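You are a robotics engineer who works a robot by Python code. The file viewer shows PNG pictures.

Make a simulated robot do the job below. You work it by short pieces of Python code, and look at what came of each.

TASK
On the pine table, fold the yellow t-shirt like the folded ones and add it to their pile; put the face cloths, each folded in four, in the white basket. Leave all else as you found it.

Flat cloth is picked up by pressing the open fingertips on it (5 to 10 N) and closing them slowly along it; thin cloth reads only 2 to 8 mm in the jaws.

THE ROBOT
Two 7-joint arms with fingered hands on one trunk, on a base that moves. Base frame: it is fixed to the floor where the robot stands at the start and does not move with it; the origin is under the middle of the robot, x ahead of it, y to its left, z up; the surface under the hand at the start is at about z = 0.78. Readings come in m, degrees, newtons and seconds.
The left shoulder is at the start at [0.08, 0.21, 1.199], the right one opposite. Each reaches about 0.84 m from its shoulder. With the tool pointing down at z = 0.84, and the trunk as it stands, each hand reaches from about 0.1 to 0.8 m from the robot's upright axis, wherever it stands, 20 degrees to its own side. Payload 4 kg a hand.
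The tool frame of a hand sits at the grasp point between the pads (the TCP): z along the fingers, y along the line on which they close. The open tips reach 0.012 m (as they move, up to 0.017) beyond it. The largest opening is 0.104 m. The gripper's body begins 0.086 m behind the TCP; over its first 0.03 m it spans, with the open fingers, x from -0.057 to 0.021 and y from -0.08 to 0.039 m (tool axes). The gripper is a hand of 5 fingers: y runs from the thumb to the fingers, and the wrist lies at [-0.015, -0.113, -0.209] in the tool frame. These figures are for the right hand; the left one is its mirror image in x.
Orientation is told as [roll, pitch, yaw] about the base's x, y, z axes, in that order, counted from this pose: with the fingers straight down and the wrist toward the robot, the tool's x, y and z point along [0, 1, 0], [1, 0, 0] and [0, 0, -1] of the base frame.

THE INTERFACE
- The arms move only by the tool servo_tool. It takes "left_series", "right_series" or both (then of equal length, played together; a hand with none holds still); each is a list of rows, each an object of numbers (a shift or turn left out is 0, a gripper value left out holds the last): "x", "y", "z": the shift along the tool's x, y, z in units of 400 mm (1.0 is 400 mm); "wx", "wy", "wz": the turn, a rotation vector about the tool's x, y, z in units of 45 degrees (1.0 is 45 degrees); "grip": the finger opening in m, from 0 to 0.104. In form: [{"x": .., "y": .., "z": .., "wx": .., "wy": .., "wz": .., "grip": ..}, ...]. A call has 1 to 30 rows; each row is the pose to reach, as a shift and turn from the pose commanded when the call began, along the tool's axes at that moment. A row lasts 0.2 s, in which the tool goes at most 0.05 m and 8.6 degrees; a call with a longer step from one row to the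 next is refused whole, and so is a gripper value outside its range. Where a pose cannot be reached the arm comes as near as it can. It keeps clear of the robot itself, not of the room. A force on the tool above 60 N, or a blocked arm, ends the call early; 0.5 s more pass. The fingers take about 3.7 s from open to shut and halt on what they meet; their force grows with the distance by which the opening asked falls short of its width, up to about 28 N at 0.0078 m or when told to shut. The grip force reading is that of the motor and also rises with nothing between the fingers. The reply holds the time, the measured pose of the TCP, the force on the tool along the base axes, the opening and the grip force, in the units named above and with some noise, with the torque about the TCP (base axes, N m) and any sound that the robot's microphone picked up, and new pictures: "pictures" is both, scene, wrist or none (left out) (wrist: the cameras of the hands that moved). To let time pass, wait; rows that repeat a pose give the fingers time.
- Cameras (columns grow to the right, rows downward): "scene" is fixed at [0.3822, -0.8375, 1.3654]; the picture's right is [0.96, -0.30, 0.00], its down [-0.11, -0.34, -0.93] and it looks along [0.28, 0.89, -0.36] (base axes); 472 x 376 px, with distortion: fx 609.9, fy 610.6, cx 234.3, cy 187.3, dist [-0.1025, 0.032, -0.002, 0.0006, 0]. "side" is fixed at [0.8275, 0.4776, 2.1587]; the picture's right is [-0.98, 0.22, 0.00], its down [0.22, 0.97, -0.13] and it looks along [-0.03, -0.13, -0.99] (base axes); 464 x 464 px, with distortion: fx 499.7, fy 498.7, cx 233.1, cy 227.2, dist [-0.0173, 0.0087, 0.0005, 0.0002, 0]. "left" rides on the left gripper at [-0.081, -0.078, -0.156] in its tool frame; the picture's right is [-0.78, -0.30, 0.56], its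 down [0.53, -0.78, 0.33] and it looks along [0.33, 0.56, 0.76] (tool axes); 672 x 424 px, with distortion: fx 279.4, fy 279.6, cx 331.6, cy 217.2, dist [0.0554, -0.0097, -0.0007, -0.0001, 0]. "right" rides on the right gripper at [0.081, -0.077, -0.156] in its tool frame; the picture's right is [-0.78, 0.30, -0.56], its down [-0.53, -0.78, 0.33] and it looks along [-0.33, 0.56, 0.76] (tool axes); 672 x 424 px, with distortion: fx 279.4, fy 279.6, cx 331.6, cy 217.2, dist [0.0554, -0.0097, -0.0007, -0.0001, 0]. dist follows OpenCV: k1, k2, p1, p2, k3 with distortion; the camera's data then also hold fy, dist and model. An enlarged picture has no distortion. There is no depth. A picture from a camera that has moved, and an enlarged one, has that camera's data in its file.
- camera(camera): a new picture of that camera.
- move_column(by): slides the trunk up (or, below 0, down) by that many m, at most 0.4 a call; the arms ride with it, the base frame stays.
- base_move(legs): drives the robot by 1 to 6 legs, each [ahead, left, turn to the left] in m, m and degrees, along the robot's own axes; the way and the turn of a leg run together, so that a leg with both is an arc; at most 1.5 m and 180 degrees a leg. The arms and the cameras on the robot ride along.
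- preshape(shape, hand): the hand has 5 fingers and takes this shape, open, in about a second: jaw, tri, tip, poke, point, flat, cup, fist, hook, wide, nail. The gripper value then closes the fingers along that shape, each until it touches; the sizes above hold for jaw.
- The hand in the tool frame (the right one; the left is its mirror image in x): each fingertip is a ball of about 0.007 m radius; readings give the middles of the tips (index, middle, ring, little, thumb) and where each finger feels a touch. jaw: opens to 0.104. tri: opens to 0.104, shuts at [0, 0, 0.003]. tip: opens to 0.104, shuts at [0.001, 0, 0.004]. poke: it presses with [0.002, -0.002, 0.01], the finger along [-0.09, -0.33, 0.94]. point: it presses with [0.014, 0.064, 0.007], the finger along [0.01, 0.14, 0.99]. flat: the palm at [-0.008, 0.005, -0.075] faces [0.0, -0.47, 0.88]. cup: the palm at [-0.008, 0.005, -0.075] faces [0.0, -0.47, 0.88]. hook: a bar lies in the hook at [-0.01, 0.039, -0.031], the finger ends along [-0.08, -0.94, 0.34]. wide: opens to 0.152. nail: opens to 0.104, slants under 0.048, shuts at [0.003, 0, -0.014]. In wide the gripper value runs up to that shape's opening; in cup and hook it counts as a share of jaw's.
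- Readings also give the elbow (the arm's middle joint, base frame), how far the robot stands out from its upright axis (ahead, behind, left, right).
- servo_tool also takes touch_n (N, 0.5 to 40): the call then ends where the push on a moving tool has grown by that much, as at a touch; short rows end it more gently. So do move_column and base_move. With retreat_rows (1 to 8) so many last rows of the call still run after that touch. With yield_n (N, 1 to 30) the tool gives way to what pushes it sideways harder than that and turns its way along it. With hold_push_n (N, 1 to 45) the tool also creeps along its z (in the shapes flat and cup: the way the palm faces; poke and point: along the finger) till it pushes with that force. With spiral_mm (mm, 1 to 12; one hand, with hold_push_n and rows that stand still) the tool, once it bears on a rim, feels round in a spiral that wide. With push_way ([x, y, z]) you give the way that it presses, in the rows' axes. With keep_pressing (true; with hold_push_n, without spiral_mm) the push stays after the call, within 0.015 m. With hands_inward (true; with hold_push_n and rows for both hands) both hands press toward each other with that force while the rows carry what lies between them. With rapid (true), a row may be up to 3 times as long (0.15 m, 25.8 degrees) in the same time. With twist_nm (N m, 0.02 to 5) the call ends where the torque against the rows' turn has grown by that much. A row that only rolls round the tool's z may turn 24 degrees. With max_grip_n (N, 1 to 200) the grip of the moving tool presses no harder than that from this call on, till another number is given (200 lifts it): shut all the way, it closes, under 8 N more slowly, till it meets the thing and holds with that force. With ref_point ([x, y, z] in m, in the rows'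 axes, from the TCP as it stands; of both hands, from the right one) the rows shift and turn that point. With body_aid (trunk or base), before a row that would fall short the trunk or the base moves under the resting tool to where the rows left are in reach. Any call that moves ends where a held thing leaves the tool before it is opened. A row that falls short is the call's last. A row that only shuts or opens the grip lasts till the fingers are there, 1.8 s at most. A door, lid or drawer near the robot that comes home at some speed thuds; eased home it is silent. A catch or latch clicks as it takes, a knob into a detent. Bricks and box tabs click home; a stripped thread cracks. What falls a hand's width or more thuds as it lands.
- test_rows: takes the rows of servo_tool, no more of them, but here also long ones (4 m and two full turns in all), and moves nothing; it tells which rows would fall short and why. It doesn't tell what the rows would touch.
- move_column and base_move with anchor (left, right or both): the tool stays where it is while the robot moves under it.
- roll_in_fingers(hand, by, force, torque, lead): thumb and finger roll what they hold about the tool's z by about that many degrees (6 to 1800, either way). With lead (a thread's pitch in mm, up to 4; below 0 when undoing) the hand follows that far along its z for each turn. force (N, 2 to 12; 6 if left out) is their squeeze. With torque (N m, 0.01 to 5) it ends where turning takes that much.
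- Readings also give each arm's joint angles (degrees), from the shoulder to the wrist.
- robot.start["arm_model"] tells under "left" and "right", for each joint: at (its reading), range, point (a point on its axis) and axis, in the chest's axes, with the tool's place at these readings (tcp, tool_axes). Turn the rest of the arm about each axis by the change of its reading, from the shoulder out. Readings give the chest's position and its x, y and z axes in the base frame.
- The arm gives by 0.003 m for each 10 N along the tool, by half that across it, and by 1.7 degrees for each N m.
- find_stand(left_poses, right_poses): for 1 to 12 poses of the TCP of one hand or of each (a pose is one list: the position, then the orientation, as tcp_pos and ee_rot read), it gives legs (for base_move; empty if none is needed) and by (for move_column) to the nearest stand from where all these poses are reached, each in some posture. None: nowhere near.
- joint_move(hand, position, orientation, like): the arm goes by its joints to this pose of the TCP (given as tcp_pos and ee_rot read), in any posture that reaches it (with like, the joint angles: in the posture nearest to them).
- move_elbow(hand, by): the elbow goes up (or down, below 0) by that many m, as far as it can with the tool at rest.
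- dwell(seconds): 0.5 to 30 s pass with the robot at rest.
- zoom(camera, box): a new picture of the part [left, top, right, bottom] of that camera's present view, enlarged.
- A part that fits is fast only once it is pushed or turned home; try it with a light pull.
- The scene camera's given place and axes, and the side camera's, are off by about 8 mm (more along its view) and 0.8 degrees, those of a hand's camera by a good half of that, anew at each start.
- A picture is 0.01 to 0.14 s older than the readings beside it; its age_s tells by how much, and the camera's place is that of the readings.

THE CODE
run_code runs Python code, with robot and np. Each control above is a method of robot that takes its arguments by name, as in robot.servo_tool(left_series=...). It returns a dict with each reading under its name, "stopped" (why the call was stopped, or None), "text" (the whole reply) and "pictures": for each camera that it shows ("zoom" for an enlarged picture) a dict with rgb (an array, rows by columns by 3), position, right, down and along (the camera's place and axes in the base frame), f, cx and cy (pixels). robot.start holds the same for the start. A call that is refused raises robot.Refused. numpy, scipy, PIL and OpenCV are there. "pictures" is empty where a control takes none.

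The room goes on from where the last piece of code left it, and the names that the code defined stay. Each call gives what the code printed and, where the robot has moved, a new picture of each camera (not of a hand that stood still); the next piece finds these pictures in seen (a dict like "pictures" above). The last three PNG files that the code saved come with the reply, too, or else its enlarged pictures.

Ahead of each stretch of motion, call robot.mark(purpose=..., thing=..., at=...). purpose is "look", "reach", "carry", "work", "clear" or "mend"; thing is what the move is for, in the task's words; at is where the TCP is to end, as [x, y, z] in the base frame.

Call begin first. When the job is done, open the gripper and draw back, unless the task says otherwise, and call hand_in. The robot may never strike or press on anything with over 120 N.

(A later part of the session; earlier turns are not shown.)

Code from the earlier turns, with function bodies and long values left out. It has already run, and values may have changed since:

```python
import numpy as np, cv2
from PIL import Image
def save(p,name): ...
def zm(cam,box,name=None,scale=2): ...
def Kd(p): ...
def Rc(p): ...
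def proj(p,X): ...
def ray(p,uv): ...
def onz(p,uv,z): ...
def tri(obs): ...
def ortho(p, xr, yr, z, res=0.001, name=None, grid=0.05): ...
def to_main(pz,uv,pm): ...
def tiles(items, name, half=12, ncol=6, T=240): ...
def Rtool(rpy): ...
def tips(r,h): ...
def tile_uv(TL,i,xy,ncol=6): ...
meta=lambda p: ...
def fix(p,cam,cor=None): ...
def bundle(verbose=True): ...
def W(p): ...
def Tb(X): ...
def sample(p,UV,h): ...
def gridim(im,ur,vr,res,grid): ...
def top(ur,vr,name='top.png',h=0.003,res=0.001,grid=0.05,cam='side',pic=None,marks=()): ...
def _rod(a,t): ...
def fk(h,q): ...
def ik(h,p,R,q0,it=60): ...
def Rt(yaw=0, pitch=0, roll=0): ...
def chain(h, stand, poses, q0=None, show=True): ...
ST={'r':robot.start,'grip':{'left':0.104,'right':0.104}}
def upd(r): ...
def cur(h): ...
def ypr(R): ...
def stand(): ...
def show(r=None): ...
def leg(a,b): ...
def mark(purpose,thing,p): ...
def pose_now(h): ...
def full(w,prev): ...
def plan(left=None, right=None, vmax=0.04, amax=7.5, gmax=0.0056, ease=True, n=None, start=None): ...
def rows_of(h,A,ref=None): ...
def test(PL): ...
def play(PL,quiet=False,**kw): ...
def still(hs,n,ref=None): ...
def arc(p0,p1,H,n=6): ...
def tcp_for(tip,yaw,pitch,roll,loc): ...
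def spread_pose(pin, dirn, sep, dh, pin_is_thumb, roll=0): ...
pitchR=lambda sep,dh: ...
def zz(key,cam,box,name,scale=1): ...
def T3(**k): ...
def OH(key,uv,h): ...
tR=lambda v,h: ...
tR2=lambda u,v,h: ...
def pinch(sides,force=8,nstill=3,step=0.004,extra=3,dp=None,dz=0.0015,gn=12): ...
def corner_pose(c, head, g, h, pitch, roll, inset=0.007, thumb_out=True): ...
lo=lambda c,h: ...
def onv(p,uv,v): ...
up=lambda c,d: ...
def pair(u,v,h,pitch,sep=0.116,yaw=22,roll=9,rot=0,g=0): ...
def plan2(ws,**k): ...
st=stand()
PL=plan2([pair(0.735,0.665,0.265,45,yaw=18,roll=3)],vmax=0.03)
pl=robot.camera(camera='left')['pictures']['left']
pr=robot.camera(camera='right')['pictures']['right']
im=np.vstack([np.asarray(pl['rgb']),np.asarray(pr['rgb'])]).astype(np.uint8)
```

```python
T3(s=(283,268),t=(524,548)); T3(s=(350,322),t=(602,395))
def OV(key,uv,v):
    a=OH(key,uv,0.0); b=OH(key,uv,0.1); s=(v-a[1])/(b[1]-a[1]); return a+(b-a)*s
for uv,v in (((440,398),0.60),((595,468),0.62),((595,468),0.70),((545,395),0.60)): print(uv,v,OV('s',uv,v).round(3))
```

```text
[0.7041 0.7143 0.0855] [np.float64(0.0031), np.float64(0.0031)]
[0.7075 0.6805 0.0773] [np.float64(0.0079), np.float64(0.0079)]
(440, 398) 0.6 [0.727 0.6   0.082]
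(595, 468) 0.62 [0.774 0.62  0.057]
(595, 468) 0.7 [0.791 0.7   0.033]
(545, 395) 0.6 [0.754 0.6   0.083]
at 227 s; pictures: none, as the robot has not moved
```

```python
PL=plan2([pair(0.738,0.665,0.228,46,yaw=18,roll=3),pair(0.705,0.665,0.212,47,yaw=18,roll=3),pair(0.655,0.665,0.195,47,yaw=18,roll=3),pair(0.612,0.665,0.16,48,yaw=18,roll=3)],vmax=0.022)
r=test(PL)
if 'every row' in r['text']:
    r=play(PL)
    zm('scene',[310,60,450,180],'a.png',2)
    pl=robot.camera(camera='left')['pictures']['left']; pr=robot.camera(camera='right')['pictures']['right']
    im=np.vstack([np.asarray(pl['rgb']),np.asarray(pr['rgb'])]).astype(np.uint8)
    Image.fromarray(im).resize((1008,1272),Image.BICUBIC).save('b.png')
    zm('side',[10,350,124,464],'c.png',2)
```

```text
rows 11 | every row is in reach
left fingertips at the last pose, as now bent (base frame): [[1.272, 0.748, 0.948], [1.282, 0.762, 0.947], [1.288, 0.778, 0.945], [1.294, 0.795, 0.954], [1.264, 0.762, 0.936]]
right fingertips at the last pose, as now bent (base frame): [[1.236, 0.656, 0.947], [1.233, 0.64, 0.946], [1.227, 0.624, 0.943], [1.217, 0.609, 0.952], [1.22, 0.653, 0.936]]
stopped: None | t 230.3
left uvh [0.6111 0.7236 0.1593] ypr [-18.1  48.   -3.1] F [ 0.8 -4.3 -1.4] gap 0.0091 gf 11.5 q [49.5, 31.3, -41.6, 57.9, 111.6, -38.6, -93.5] elb [0.11 0.73 0.23]
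right uvh [0.6111 0.6075 0.16  ] ypr [18.2 48.2  2.7] F [ 1.7  5.1 -1.3] gap 0.0078 gf 12.1 q [-16.5, 49.6, -71.9, 42.1, -54.1, -43.1, 114.7] elb [0.28 0.25 0.3 ]
  > left joints allow a turn about the tool's z of: [110.0, -20.0]
  > right joints allow a turn about the tool's z of: [60.0, -140.0]
stand [-0.032  0.398  3.4    1.279]
at 231 s; pictures: scene, right, left, side, a.png, b.png, c.png
```

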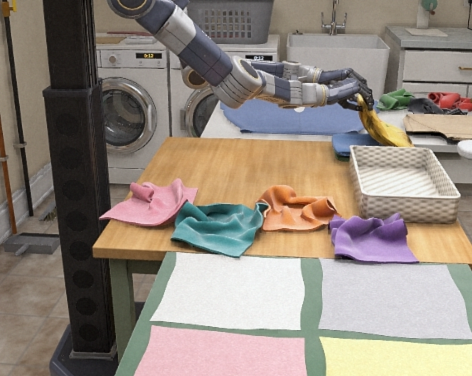

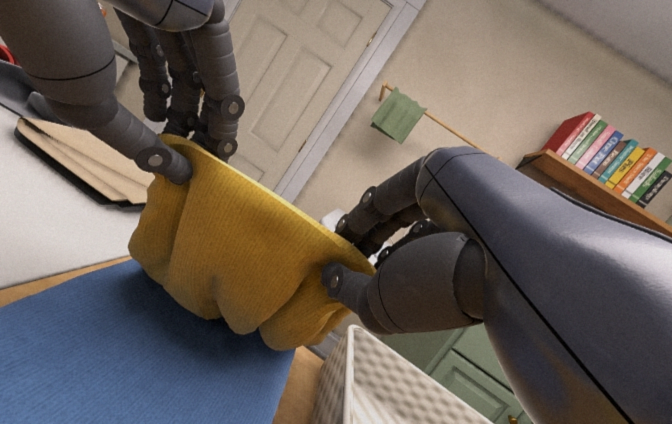

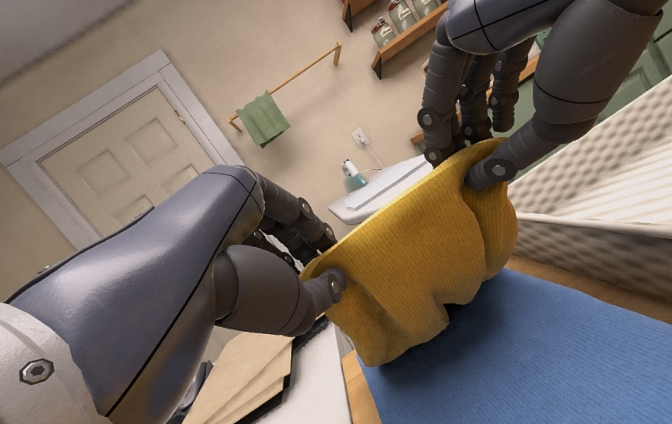

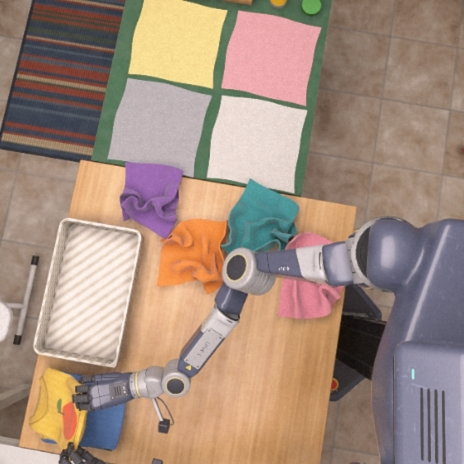

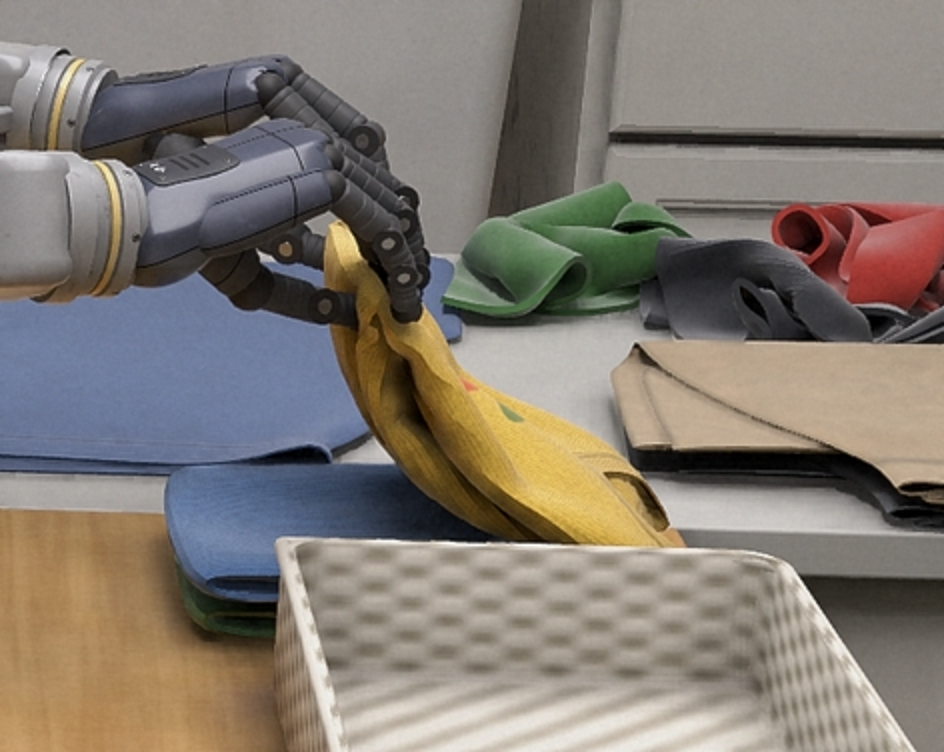

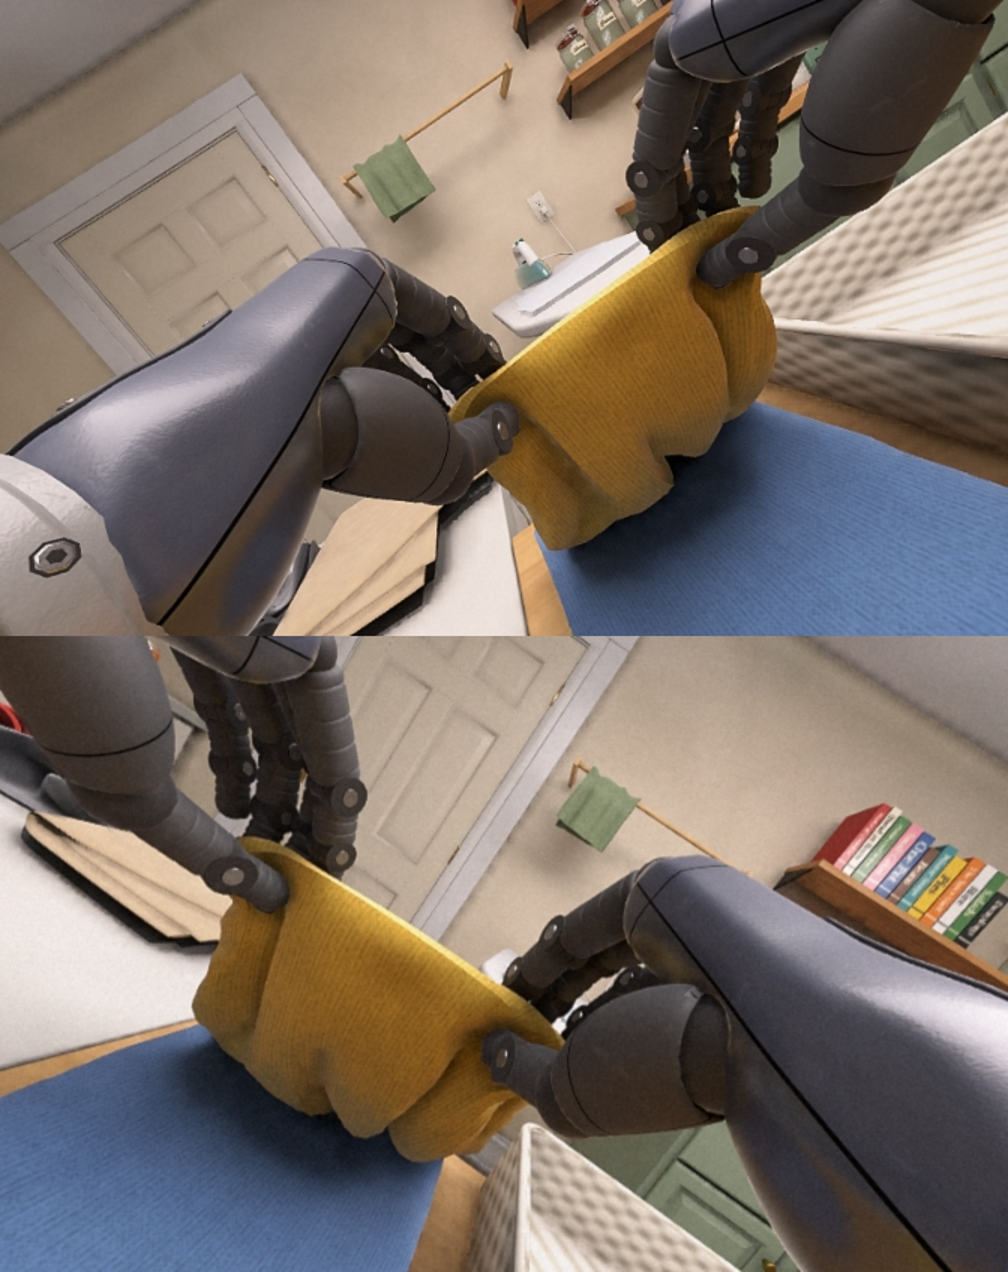

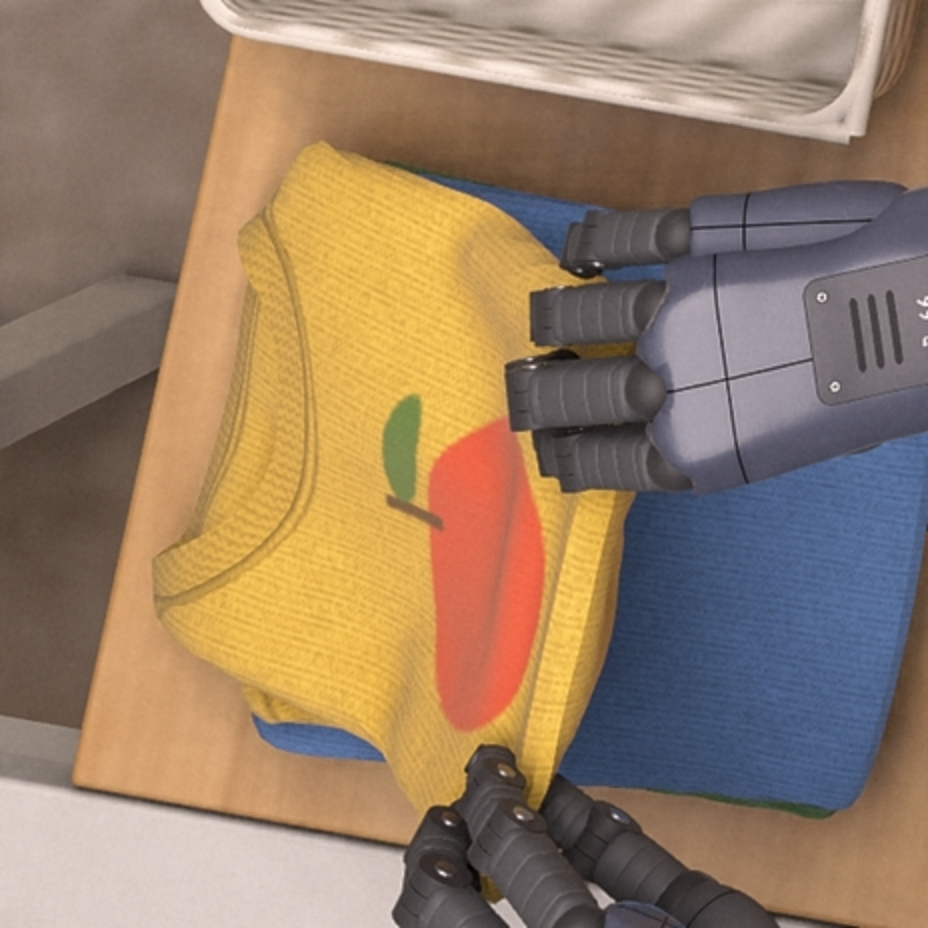

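```python
PL=plan2([pair(0.578,0.663,0.122,48,yaw=18,roll=3),pair(0.558,0.663,0.088,48,yaw=18,roll=3),pair(0.552,0.663,0.066,48,yaw=18,roll=3)],vmax=0.02)
r=test(PL)
if 'every row' in r['text']:
    r=play(PL)
    zm('scene',[300,80,440,180],'a.png',2)
    pl=robot.camera(camera='left')['pictures']['left']; pr=robot.camera(camera='right')['pictures']['right']
    im=np.vstack([np.asarray(pl['rgb']),np.asarray(pr['rgb'])]).astype(np.uint8)
    Image.fromarray(im).resize((1008,1272),Image.BICUBIC).save('b.png')
    top((0.48,0.82),(0.52,0.82),'c.png',h=0.045,res=0.0004,grid=0.02)
```

```text
rows 8 | every row is in reach
left fingertips at the last pose, as now bent (base frame): [[1.217, 0.768, 0.855], [1.227, 0.782, 0.853], [1.233, 0.798, 0.852], [1.238, 0.815, 0.861], [1.208, 0.782, 0.843]]
right fingertips at the last pose, as now bent (base frame): [[1.18, 0.677, 0.853], [1.177, 0.66, 0.852], [1.171, 0.645, 0.849], [1.162, 0.63, 0.858], [1.164, 0.674, 0.842]]
stopped: None | t 232.6
left uvh [0.5518 0.7201 0.0656] ypr [-17.5  48.   -3.2] F [ 3.2 -3.2  0.5] gap 0.0091 gf 12.3 q [51.3, 21.1, -35.0, 50.6, 116.4, -47.6, -112.7] elb [0.08 0.69 0.21]
right uvh [0.552  0.6045 0.0666] ypr [18.1 48.3  2.8] F [ 2.5  4.5 -0.1] gap 0.0078 gf 12.3 q [-24.9, 42.3, -75.0, 31.2, -64.0, -50.0, 131.9] elb [0.24 0.27 0.27]
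  > left joints allow a turn about the tool's z of: [100.0, -40.0]
  > right joints allow a turn about the tool's z of: [40.0, -100.0]
stand [-0.032  0.398  3.4    1.279]
at 233 s; pictures: scene, right, left, side, a.png, b.png, c.png
```

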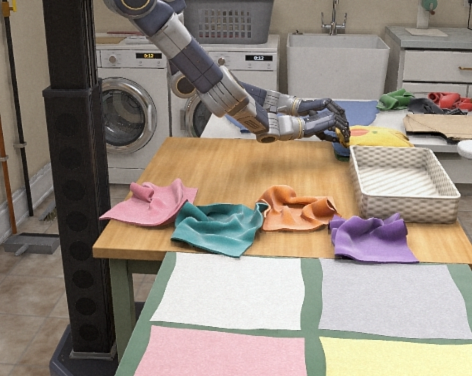

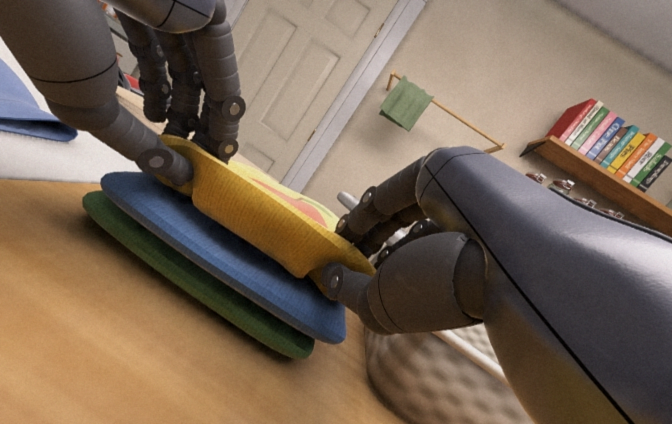

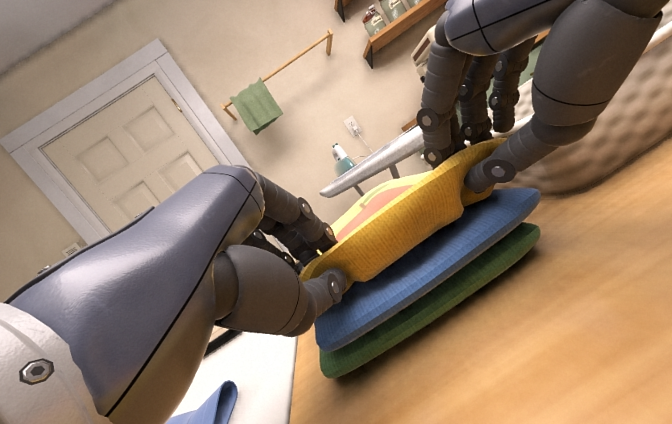

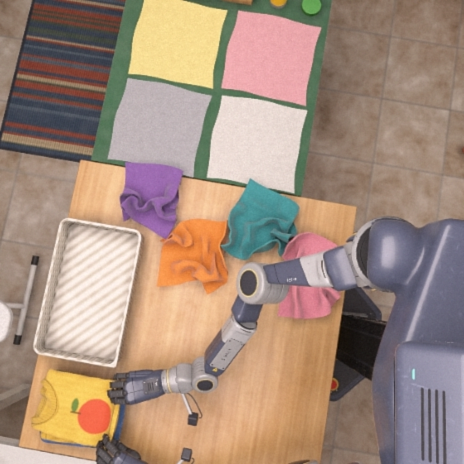

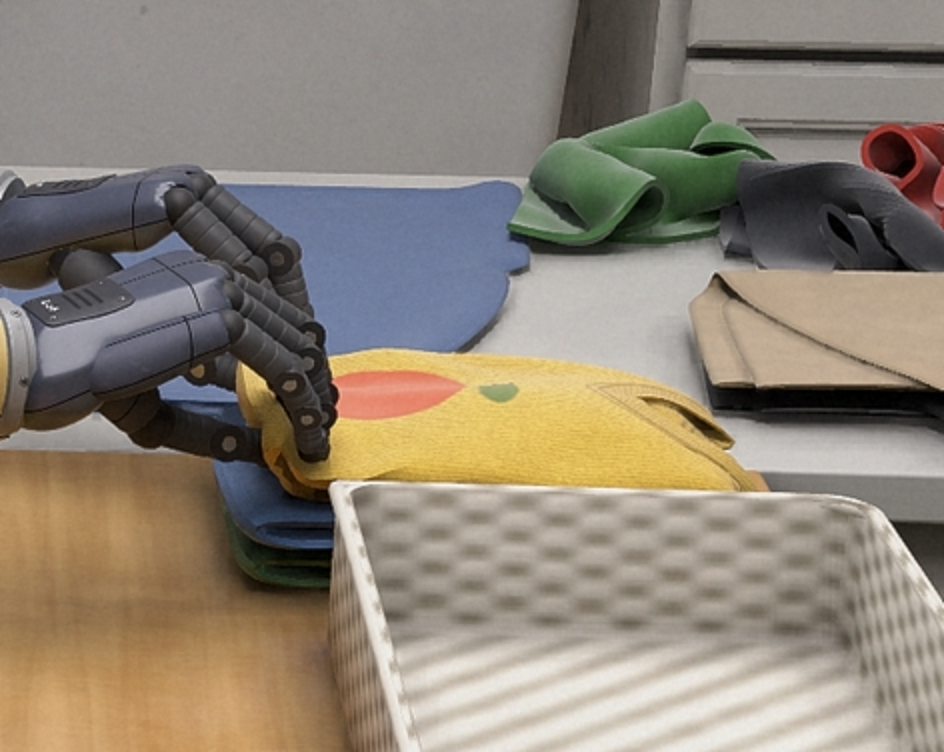

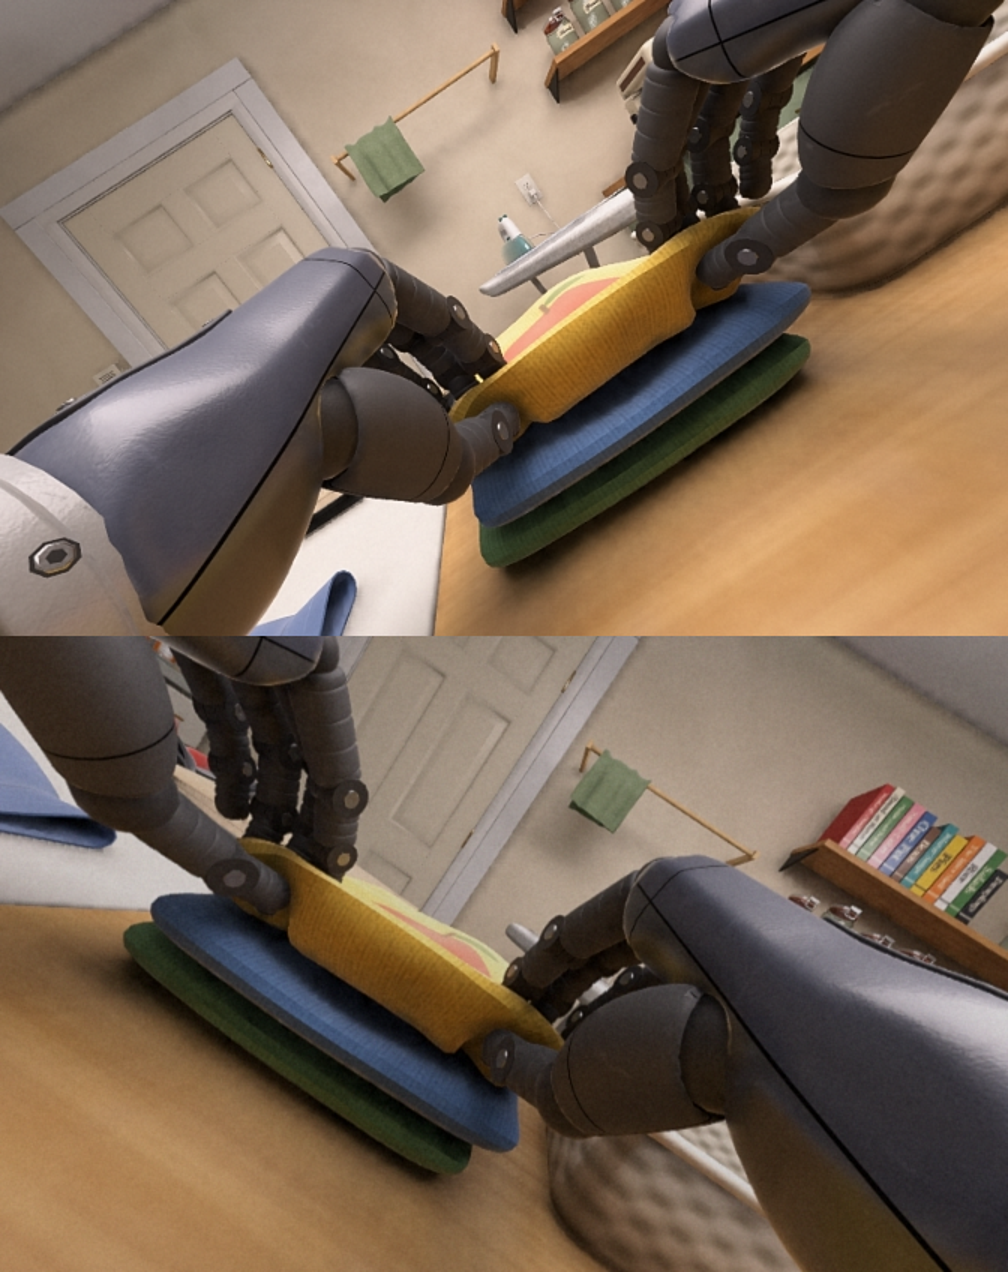

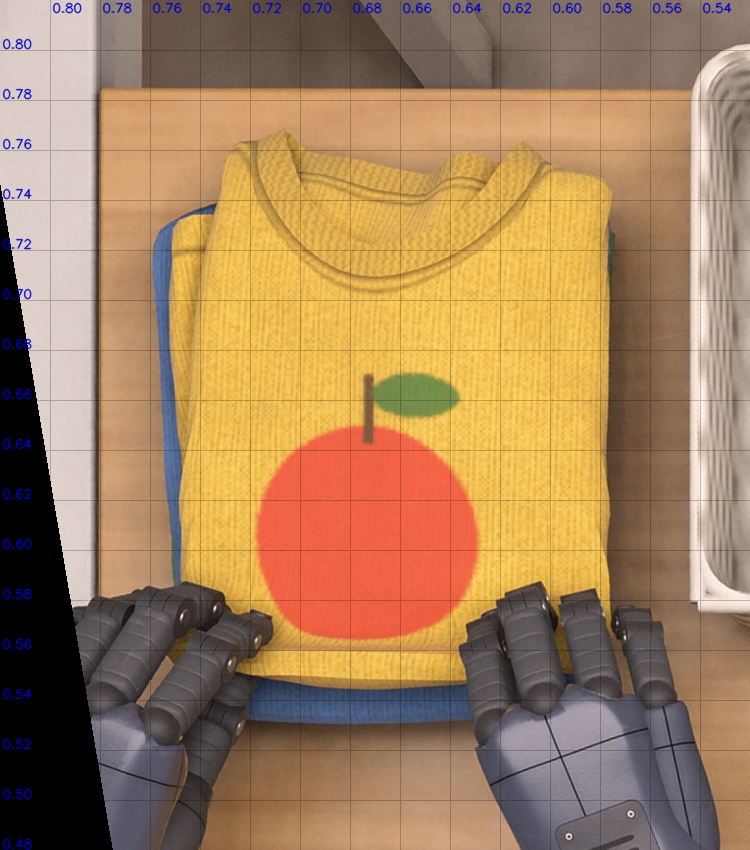

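```python
mark('clear','yellow t-shirt',(0.42,0.665,0.16))
PL=plan2([pair(0.547,0.663,0.071,48,yaw=18,roll=3,g=0.022),pair(0.52,0.663,0.078,48,yaw=18,roll=3,g=0.036),pair(0.48,0.663,0.095,46,sep=0.125,yaw=18,roll=3,g=0.04),pair(0.42,0.663,0.16,38,sep=0.16,yaw=18,roll=3,g=0.04)],vmax=0.025)
r=test(PL)
if 'every row' in r['text']:
    r=play(PL)
    zm('scene',[300,80,440,180],'a.png',2)
    pl=robot.camera(camera='left')['pictures']['left']; pr=robot.camera(camera='right')['pictures']['right']
    im=np.vstack([np.asarray(pl['rgb']),np.asarray(pr['rgb'])]).astype(np.uint8)
    Image.fromarray(im).resize((1008,1272),Image.BICUBIC).save('b.png')
    top((0.48,0.82),(0.52,0.82),'c.png',h=0.05,res=0.0004,grid=0.02)
```

```text
rows 14 | every row is in reach
left fingertips at the last pose, as now bent (base frame): [[1.104, 0.839, 0.946], [1.114, 0.853, 0.946], [1.12, 0.869, 0.945], [1.127, 0.885, 0.955], [1.095, 0.854, 0.938]]
right fingertips at the last pose, as now bent (base frame): [[1.051, 0.707, 0.945], [1.048, 0.69, 0.944], [1.042, 0.675, 0.942], [1.034, 0.659, 0.952], [1.034, 0.704, 0.936]]
stopped: None | t 236.0
left uvh [0.4198 0.7441 0.1614] ypr [-18.3  37.9  -2.8] F [ 1.5 -0.6  0.2] gap 0.0408 gf 0.1 q [80.0, 3.9, -34.6, 94.2, 73.8, -71.9, -74.7] elb [0.02 0.61 0.2 ]
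right uvh [0.4201 0.5815 0.1601] ypr [17.7 37.5  3.4] F [ 2.3 -1.4  1.8] gap 0.0381 gf 0.0 q [-4.5, 28.2, -77.2, 84.5, -45.0, -64.6, 84.0] elb [0.2  0.19 0.23]
  > left joints allow a turn about the tool's z of: [160.0, -100.0]
  > right joints allow a turn about the tool's z of: [120.0, -110.0]
stand [-0.032  0.398  3.4    1.279]
at 236 s; pictures: scene, right, left, side, a.png, b.png, c.png
```

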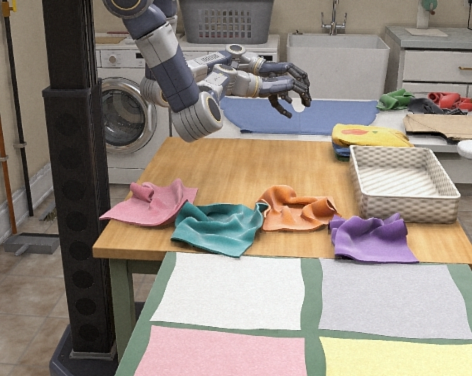

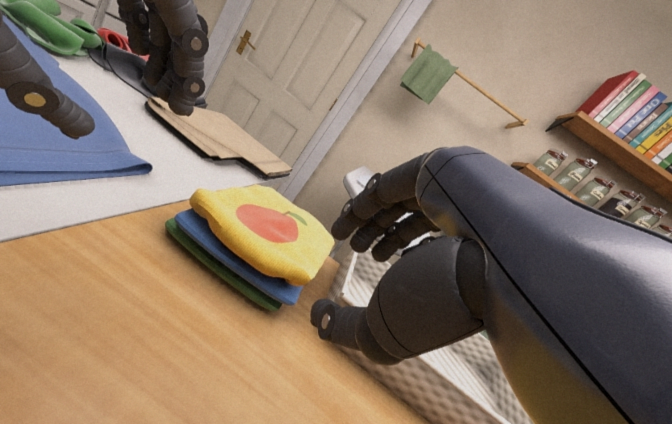

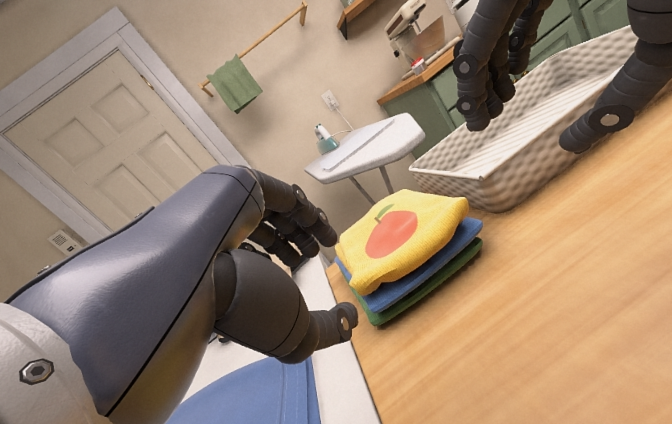

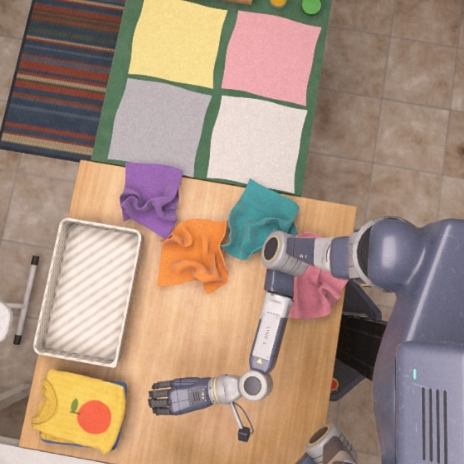

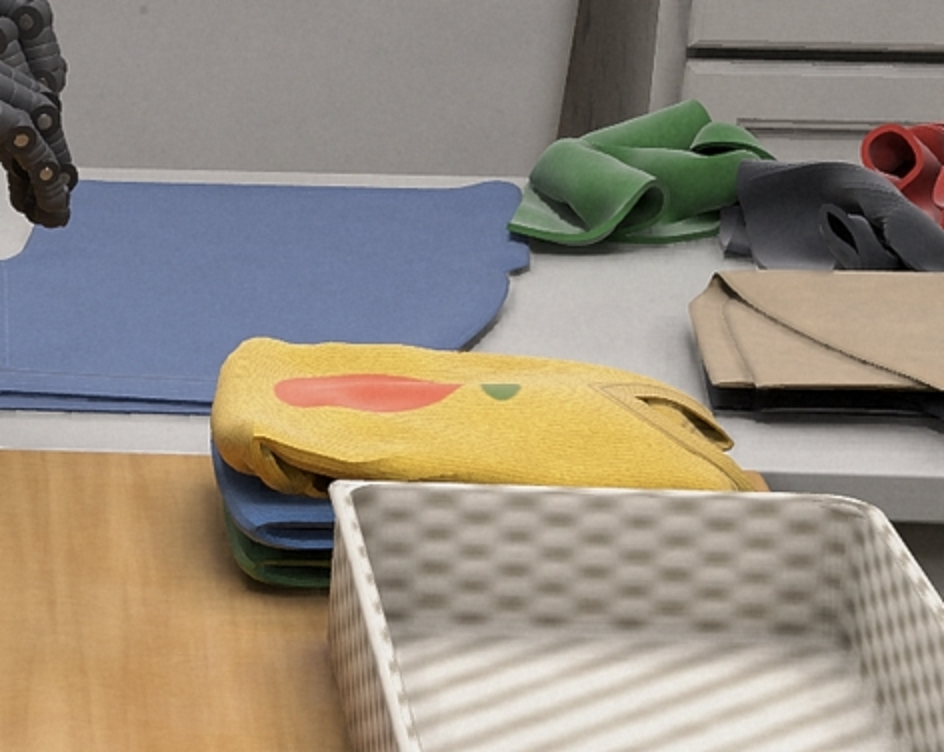

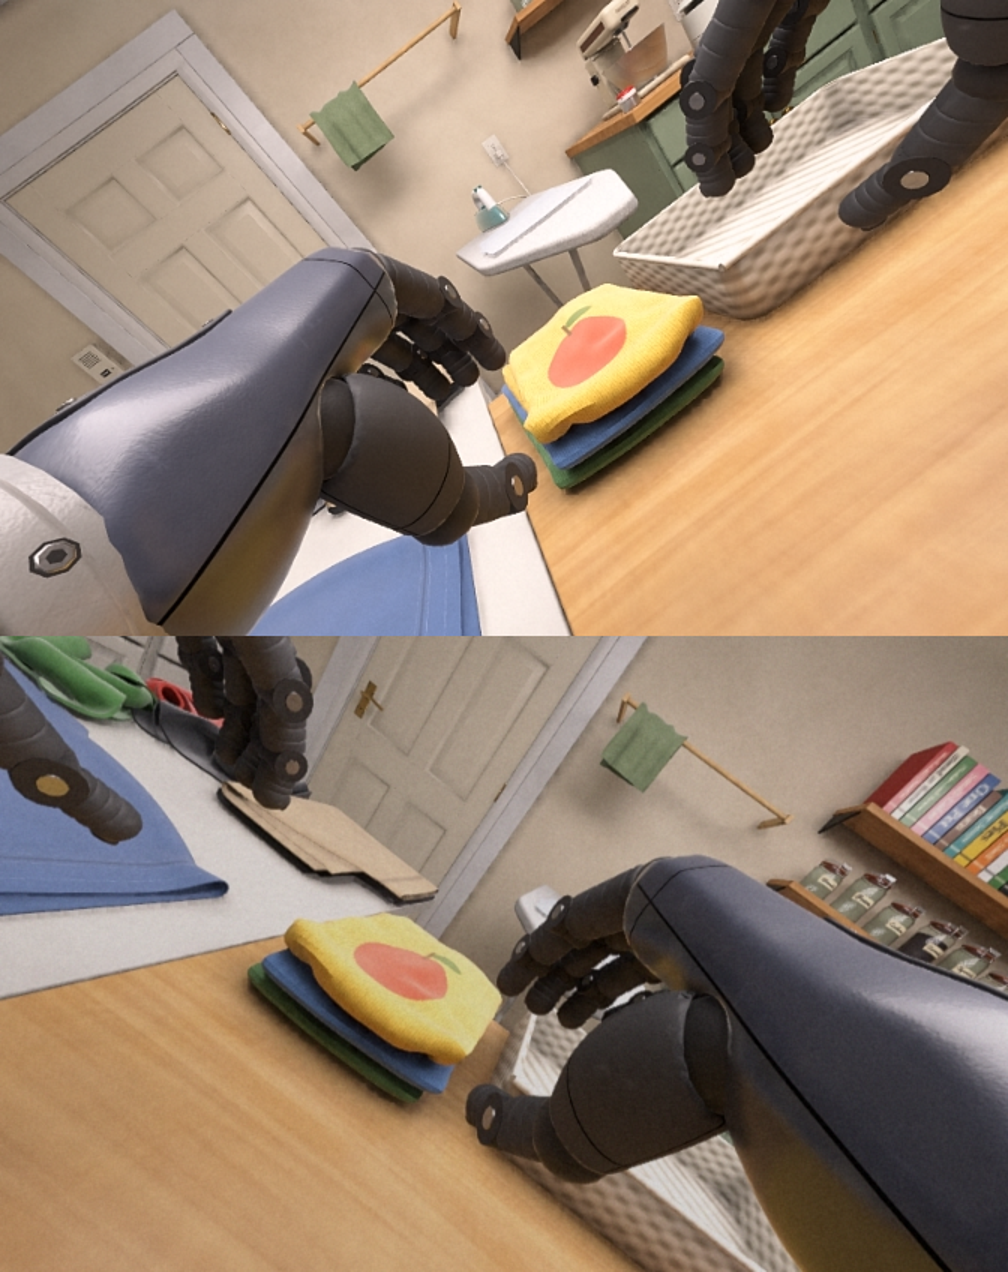

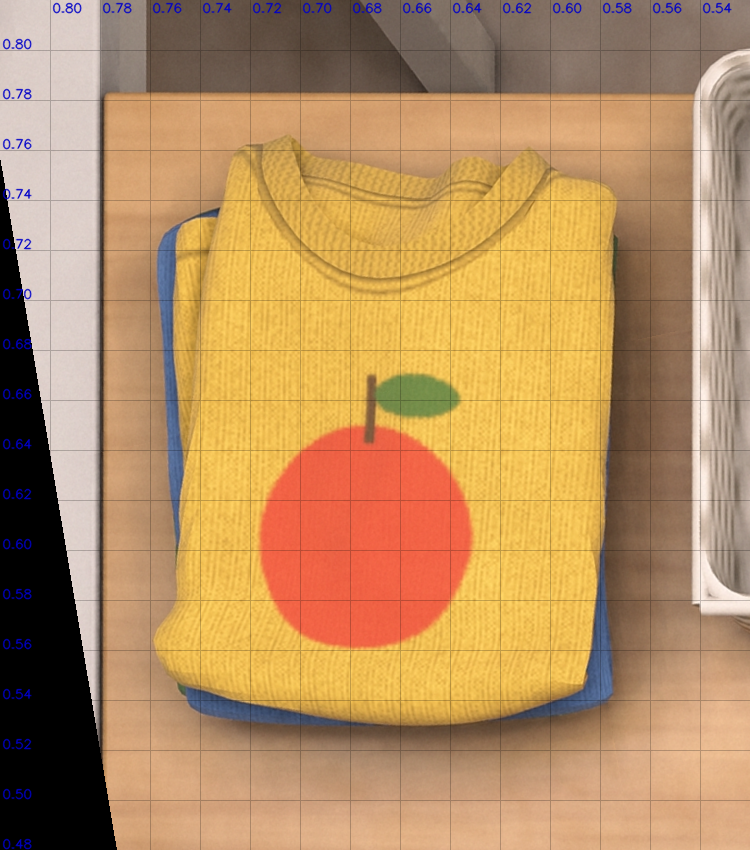

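```python
zz('l','left',[325,170,495,335],'a.png',2)
zz('r','right',[155,165,345,320],'b.png',1)
zz('s','scene',[325,110,420,170],'c.png',2)
```

```text
at 236 s; pictures: a.png, b.png, c.png
```

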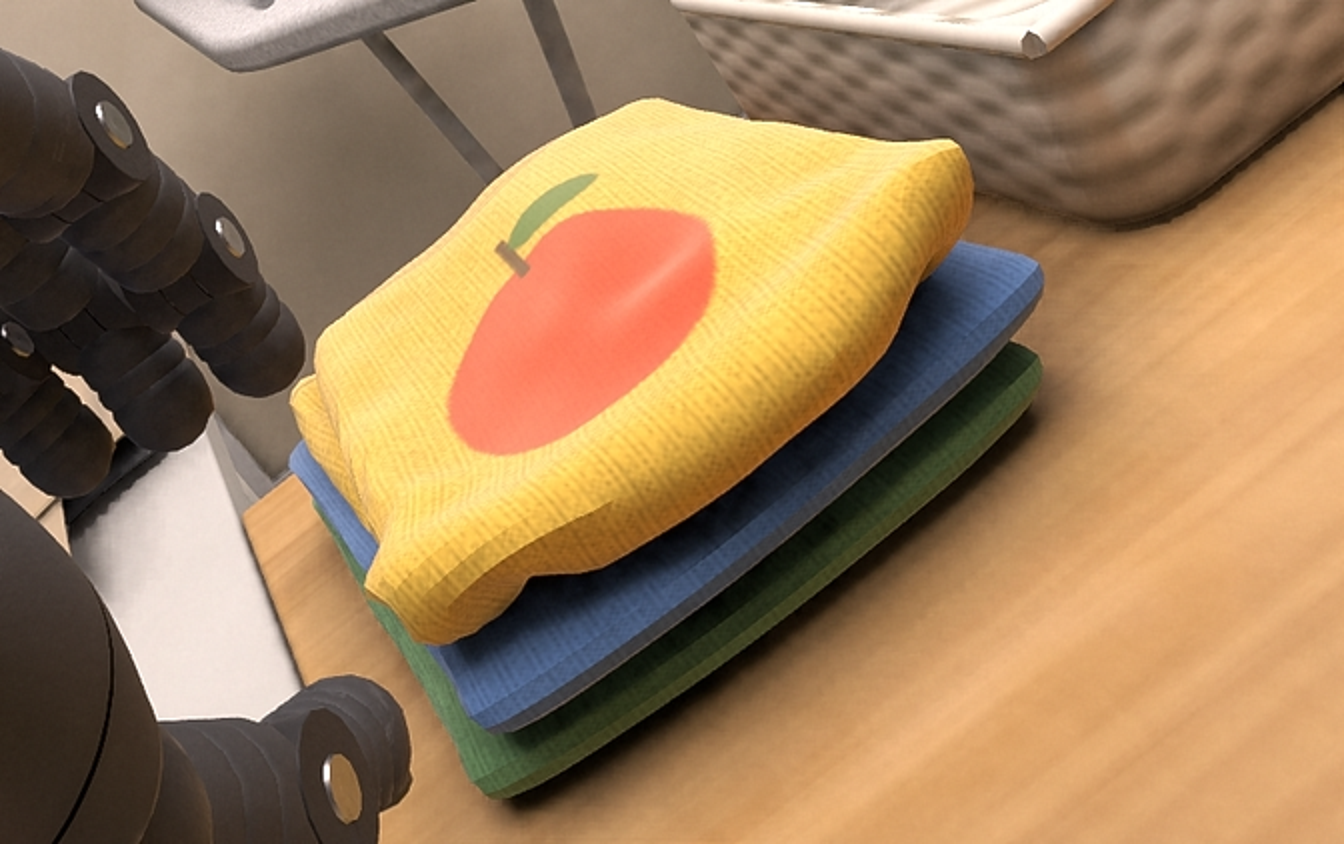

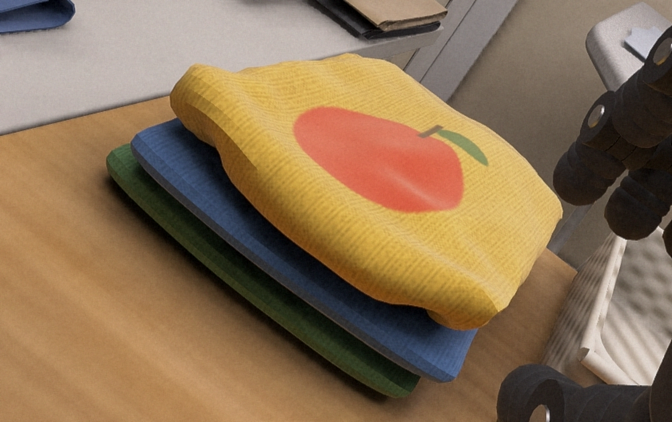

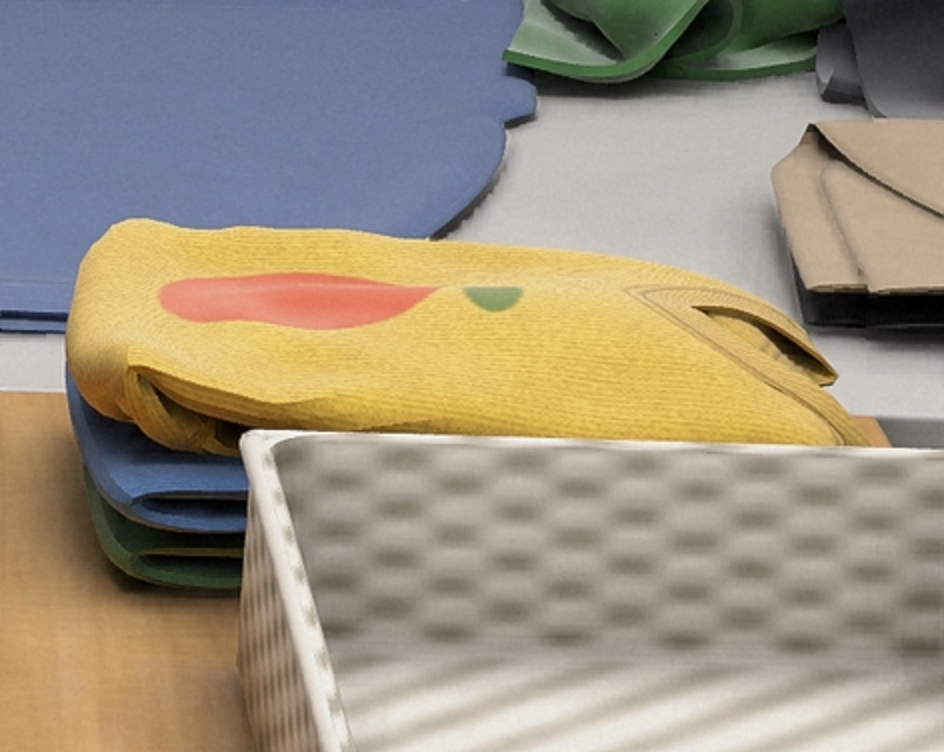

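```python
T3(l=(523,272),r=(420,137))   # stem base
T3(l=(597,176),r=(487,165),s=(497,311))  # leaf tip
T3(l=(958,147),r=(497,312),s=(131,366))  # near right corner
T3(l=(368,585),r=(193,66))
T3(l=(487,718),r=(133,142))  # blue near-left corner
```

```text
[0.6411 0.6658 0.0748] [np.float64(0.0003), np.float64(0.0003)]
[0.653  0.629  0.0807] [np.float64(0.0008), np.float64(0.0003), np.float64(0.0007)]
[0.5429 0.5821 0.0748] [np.float64(0.0003), np.float64(0.0003), np.float64(0.0007)]
[0.5588 0.7515 0.0701] [np.float64(0.0005), np.float64(0.0005)]
[0.5389 0.7479 0.035 ] [np.float64(0.0005), np.float64(0.0005)]
at 236 s; pictures: none, as the robot has not moved
```

```python
top((0.28,0.72),(-0.07,0.37),'a.png',h=0.005,res=0.0004,grid=0.02)
zm('scene',[245,170,425,275],'b.png',3)
zm('scene',[92,165,272,270],'c.png',3)
```

```text
at 236 s; pictures: a.png, b.png, c.png
```

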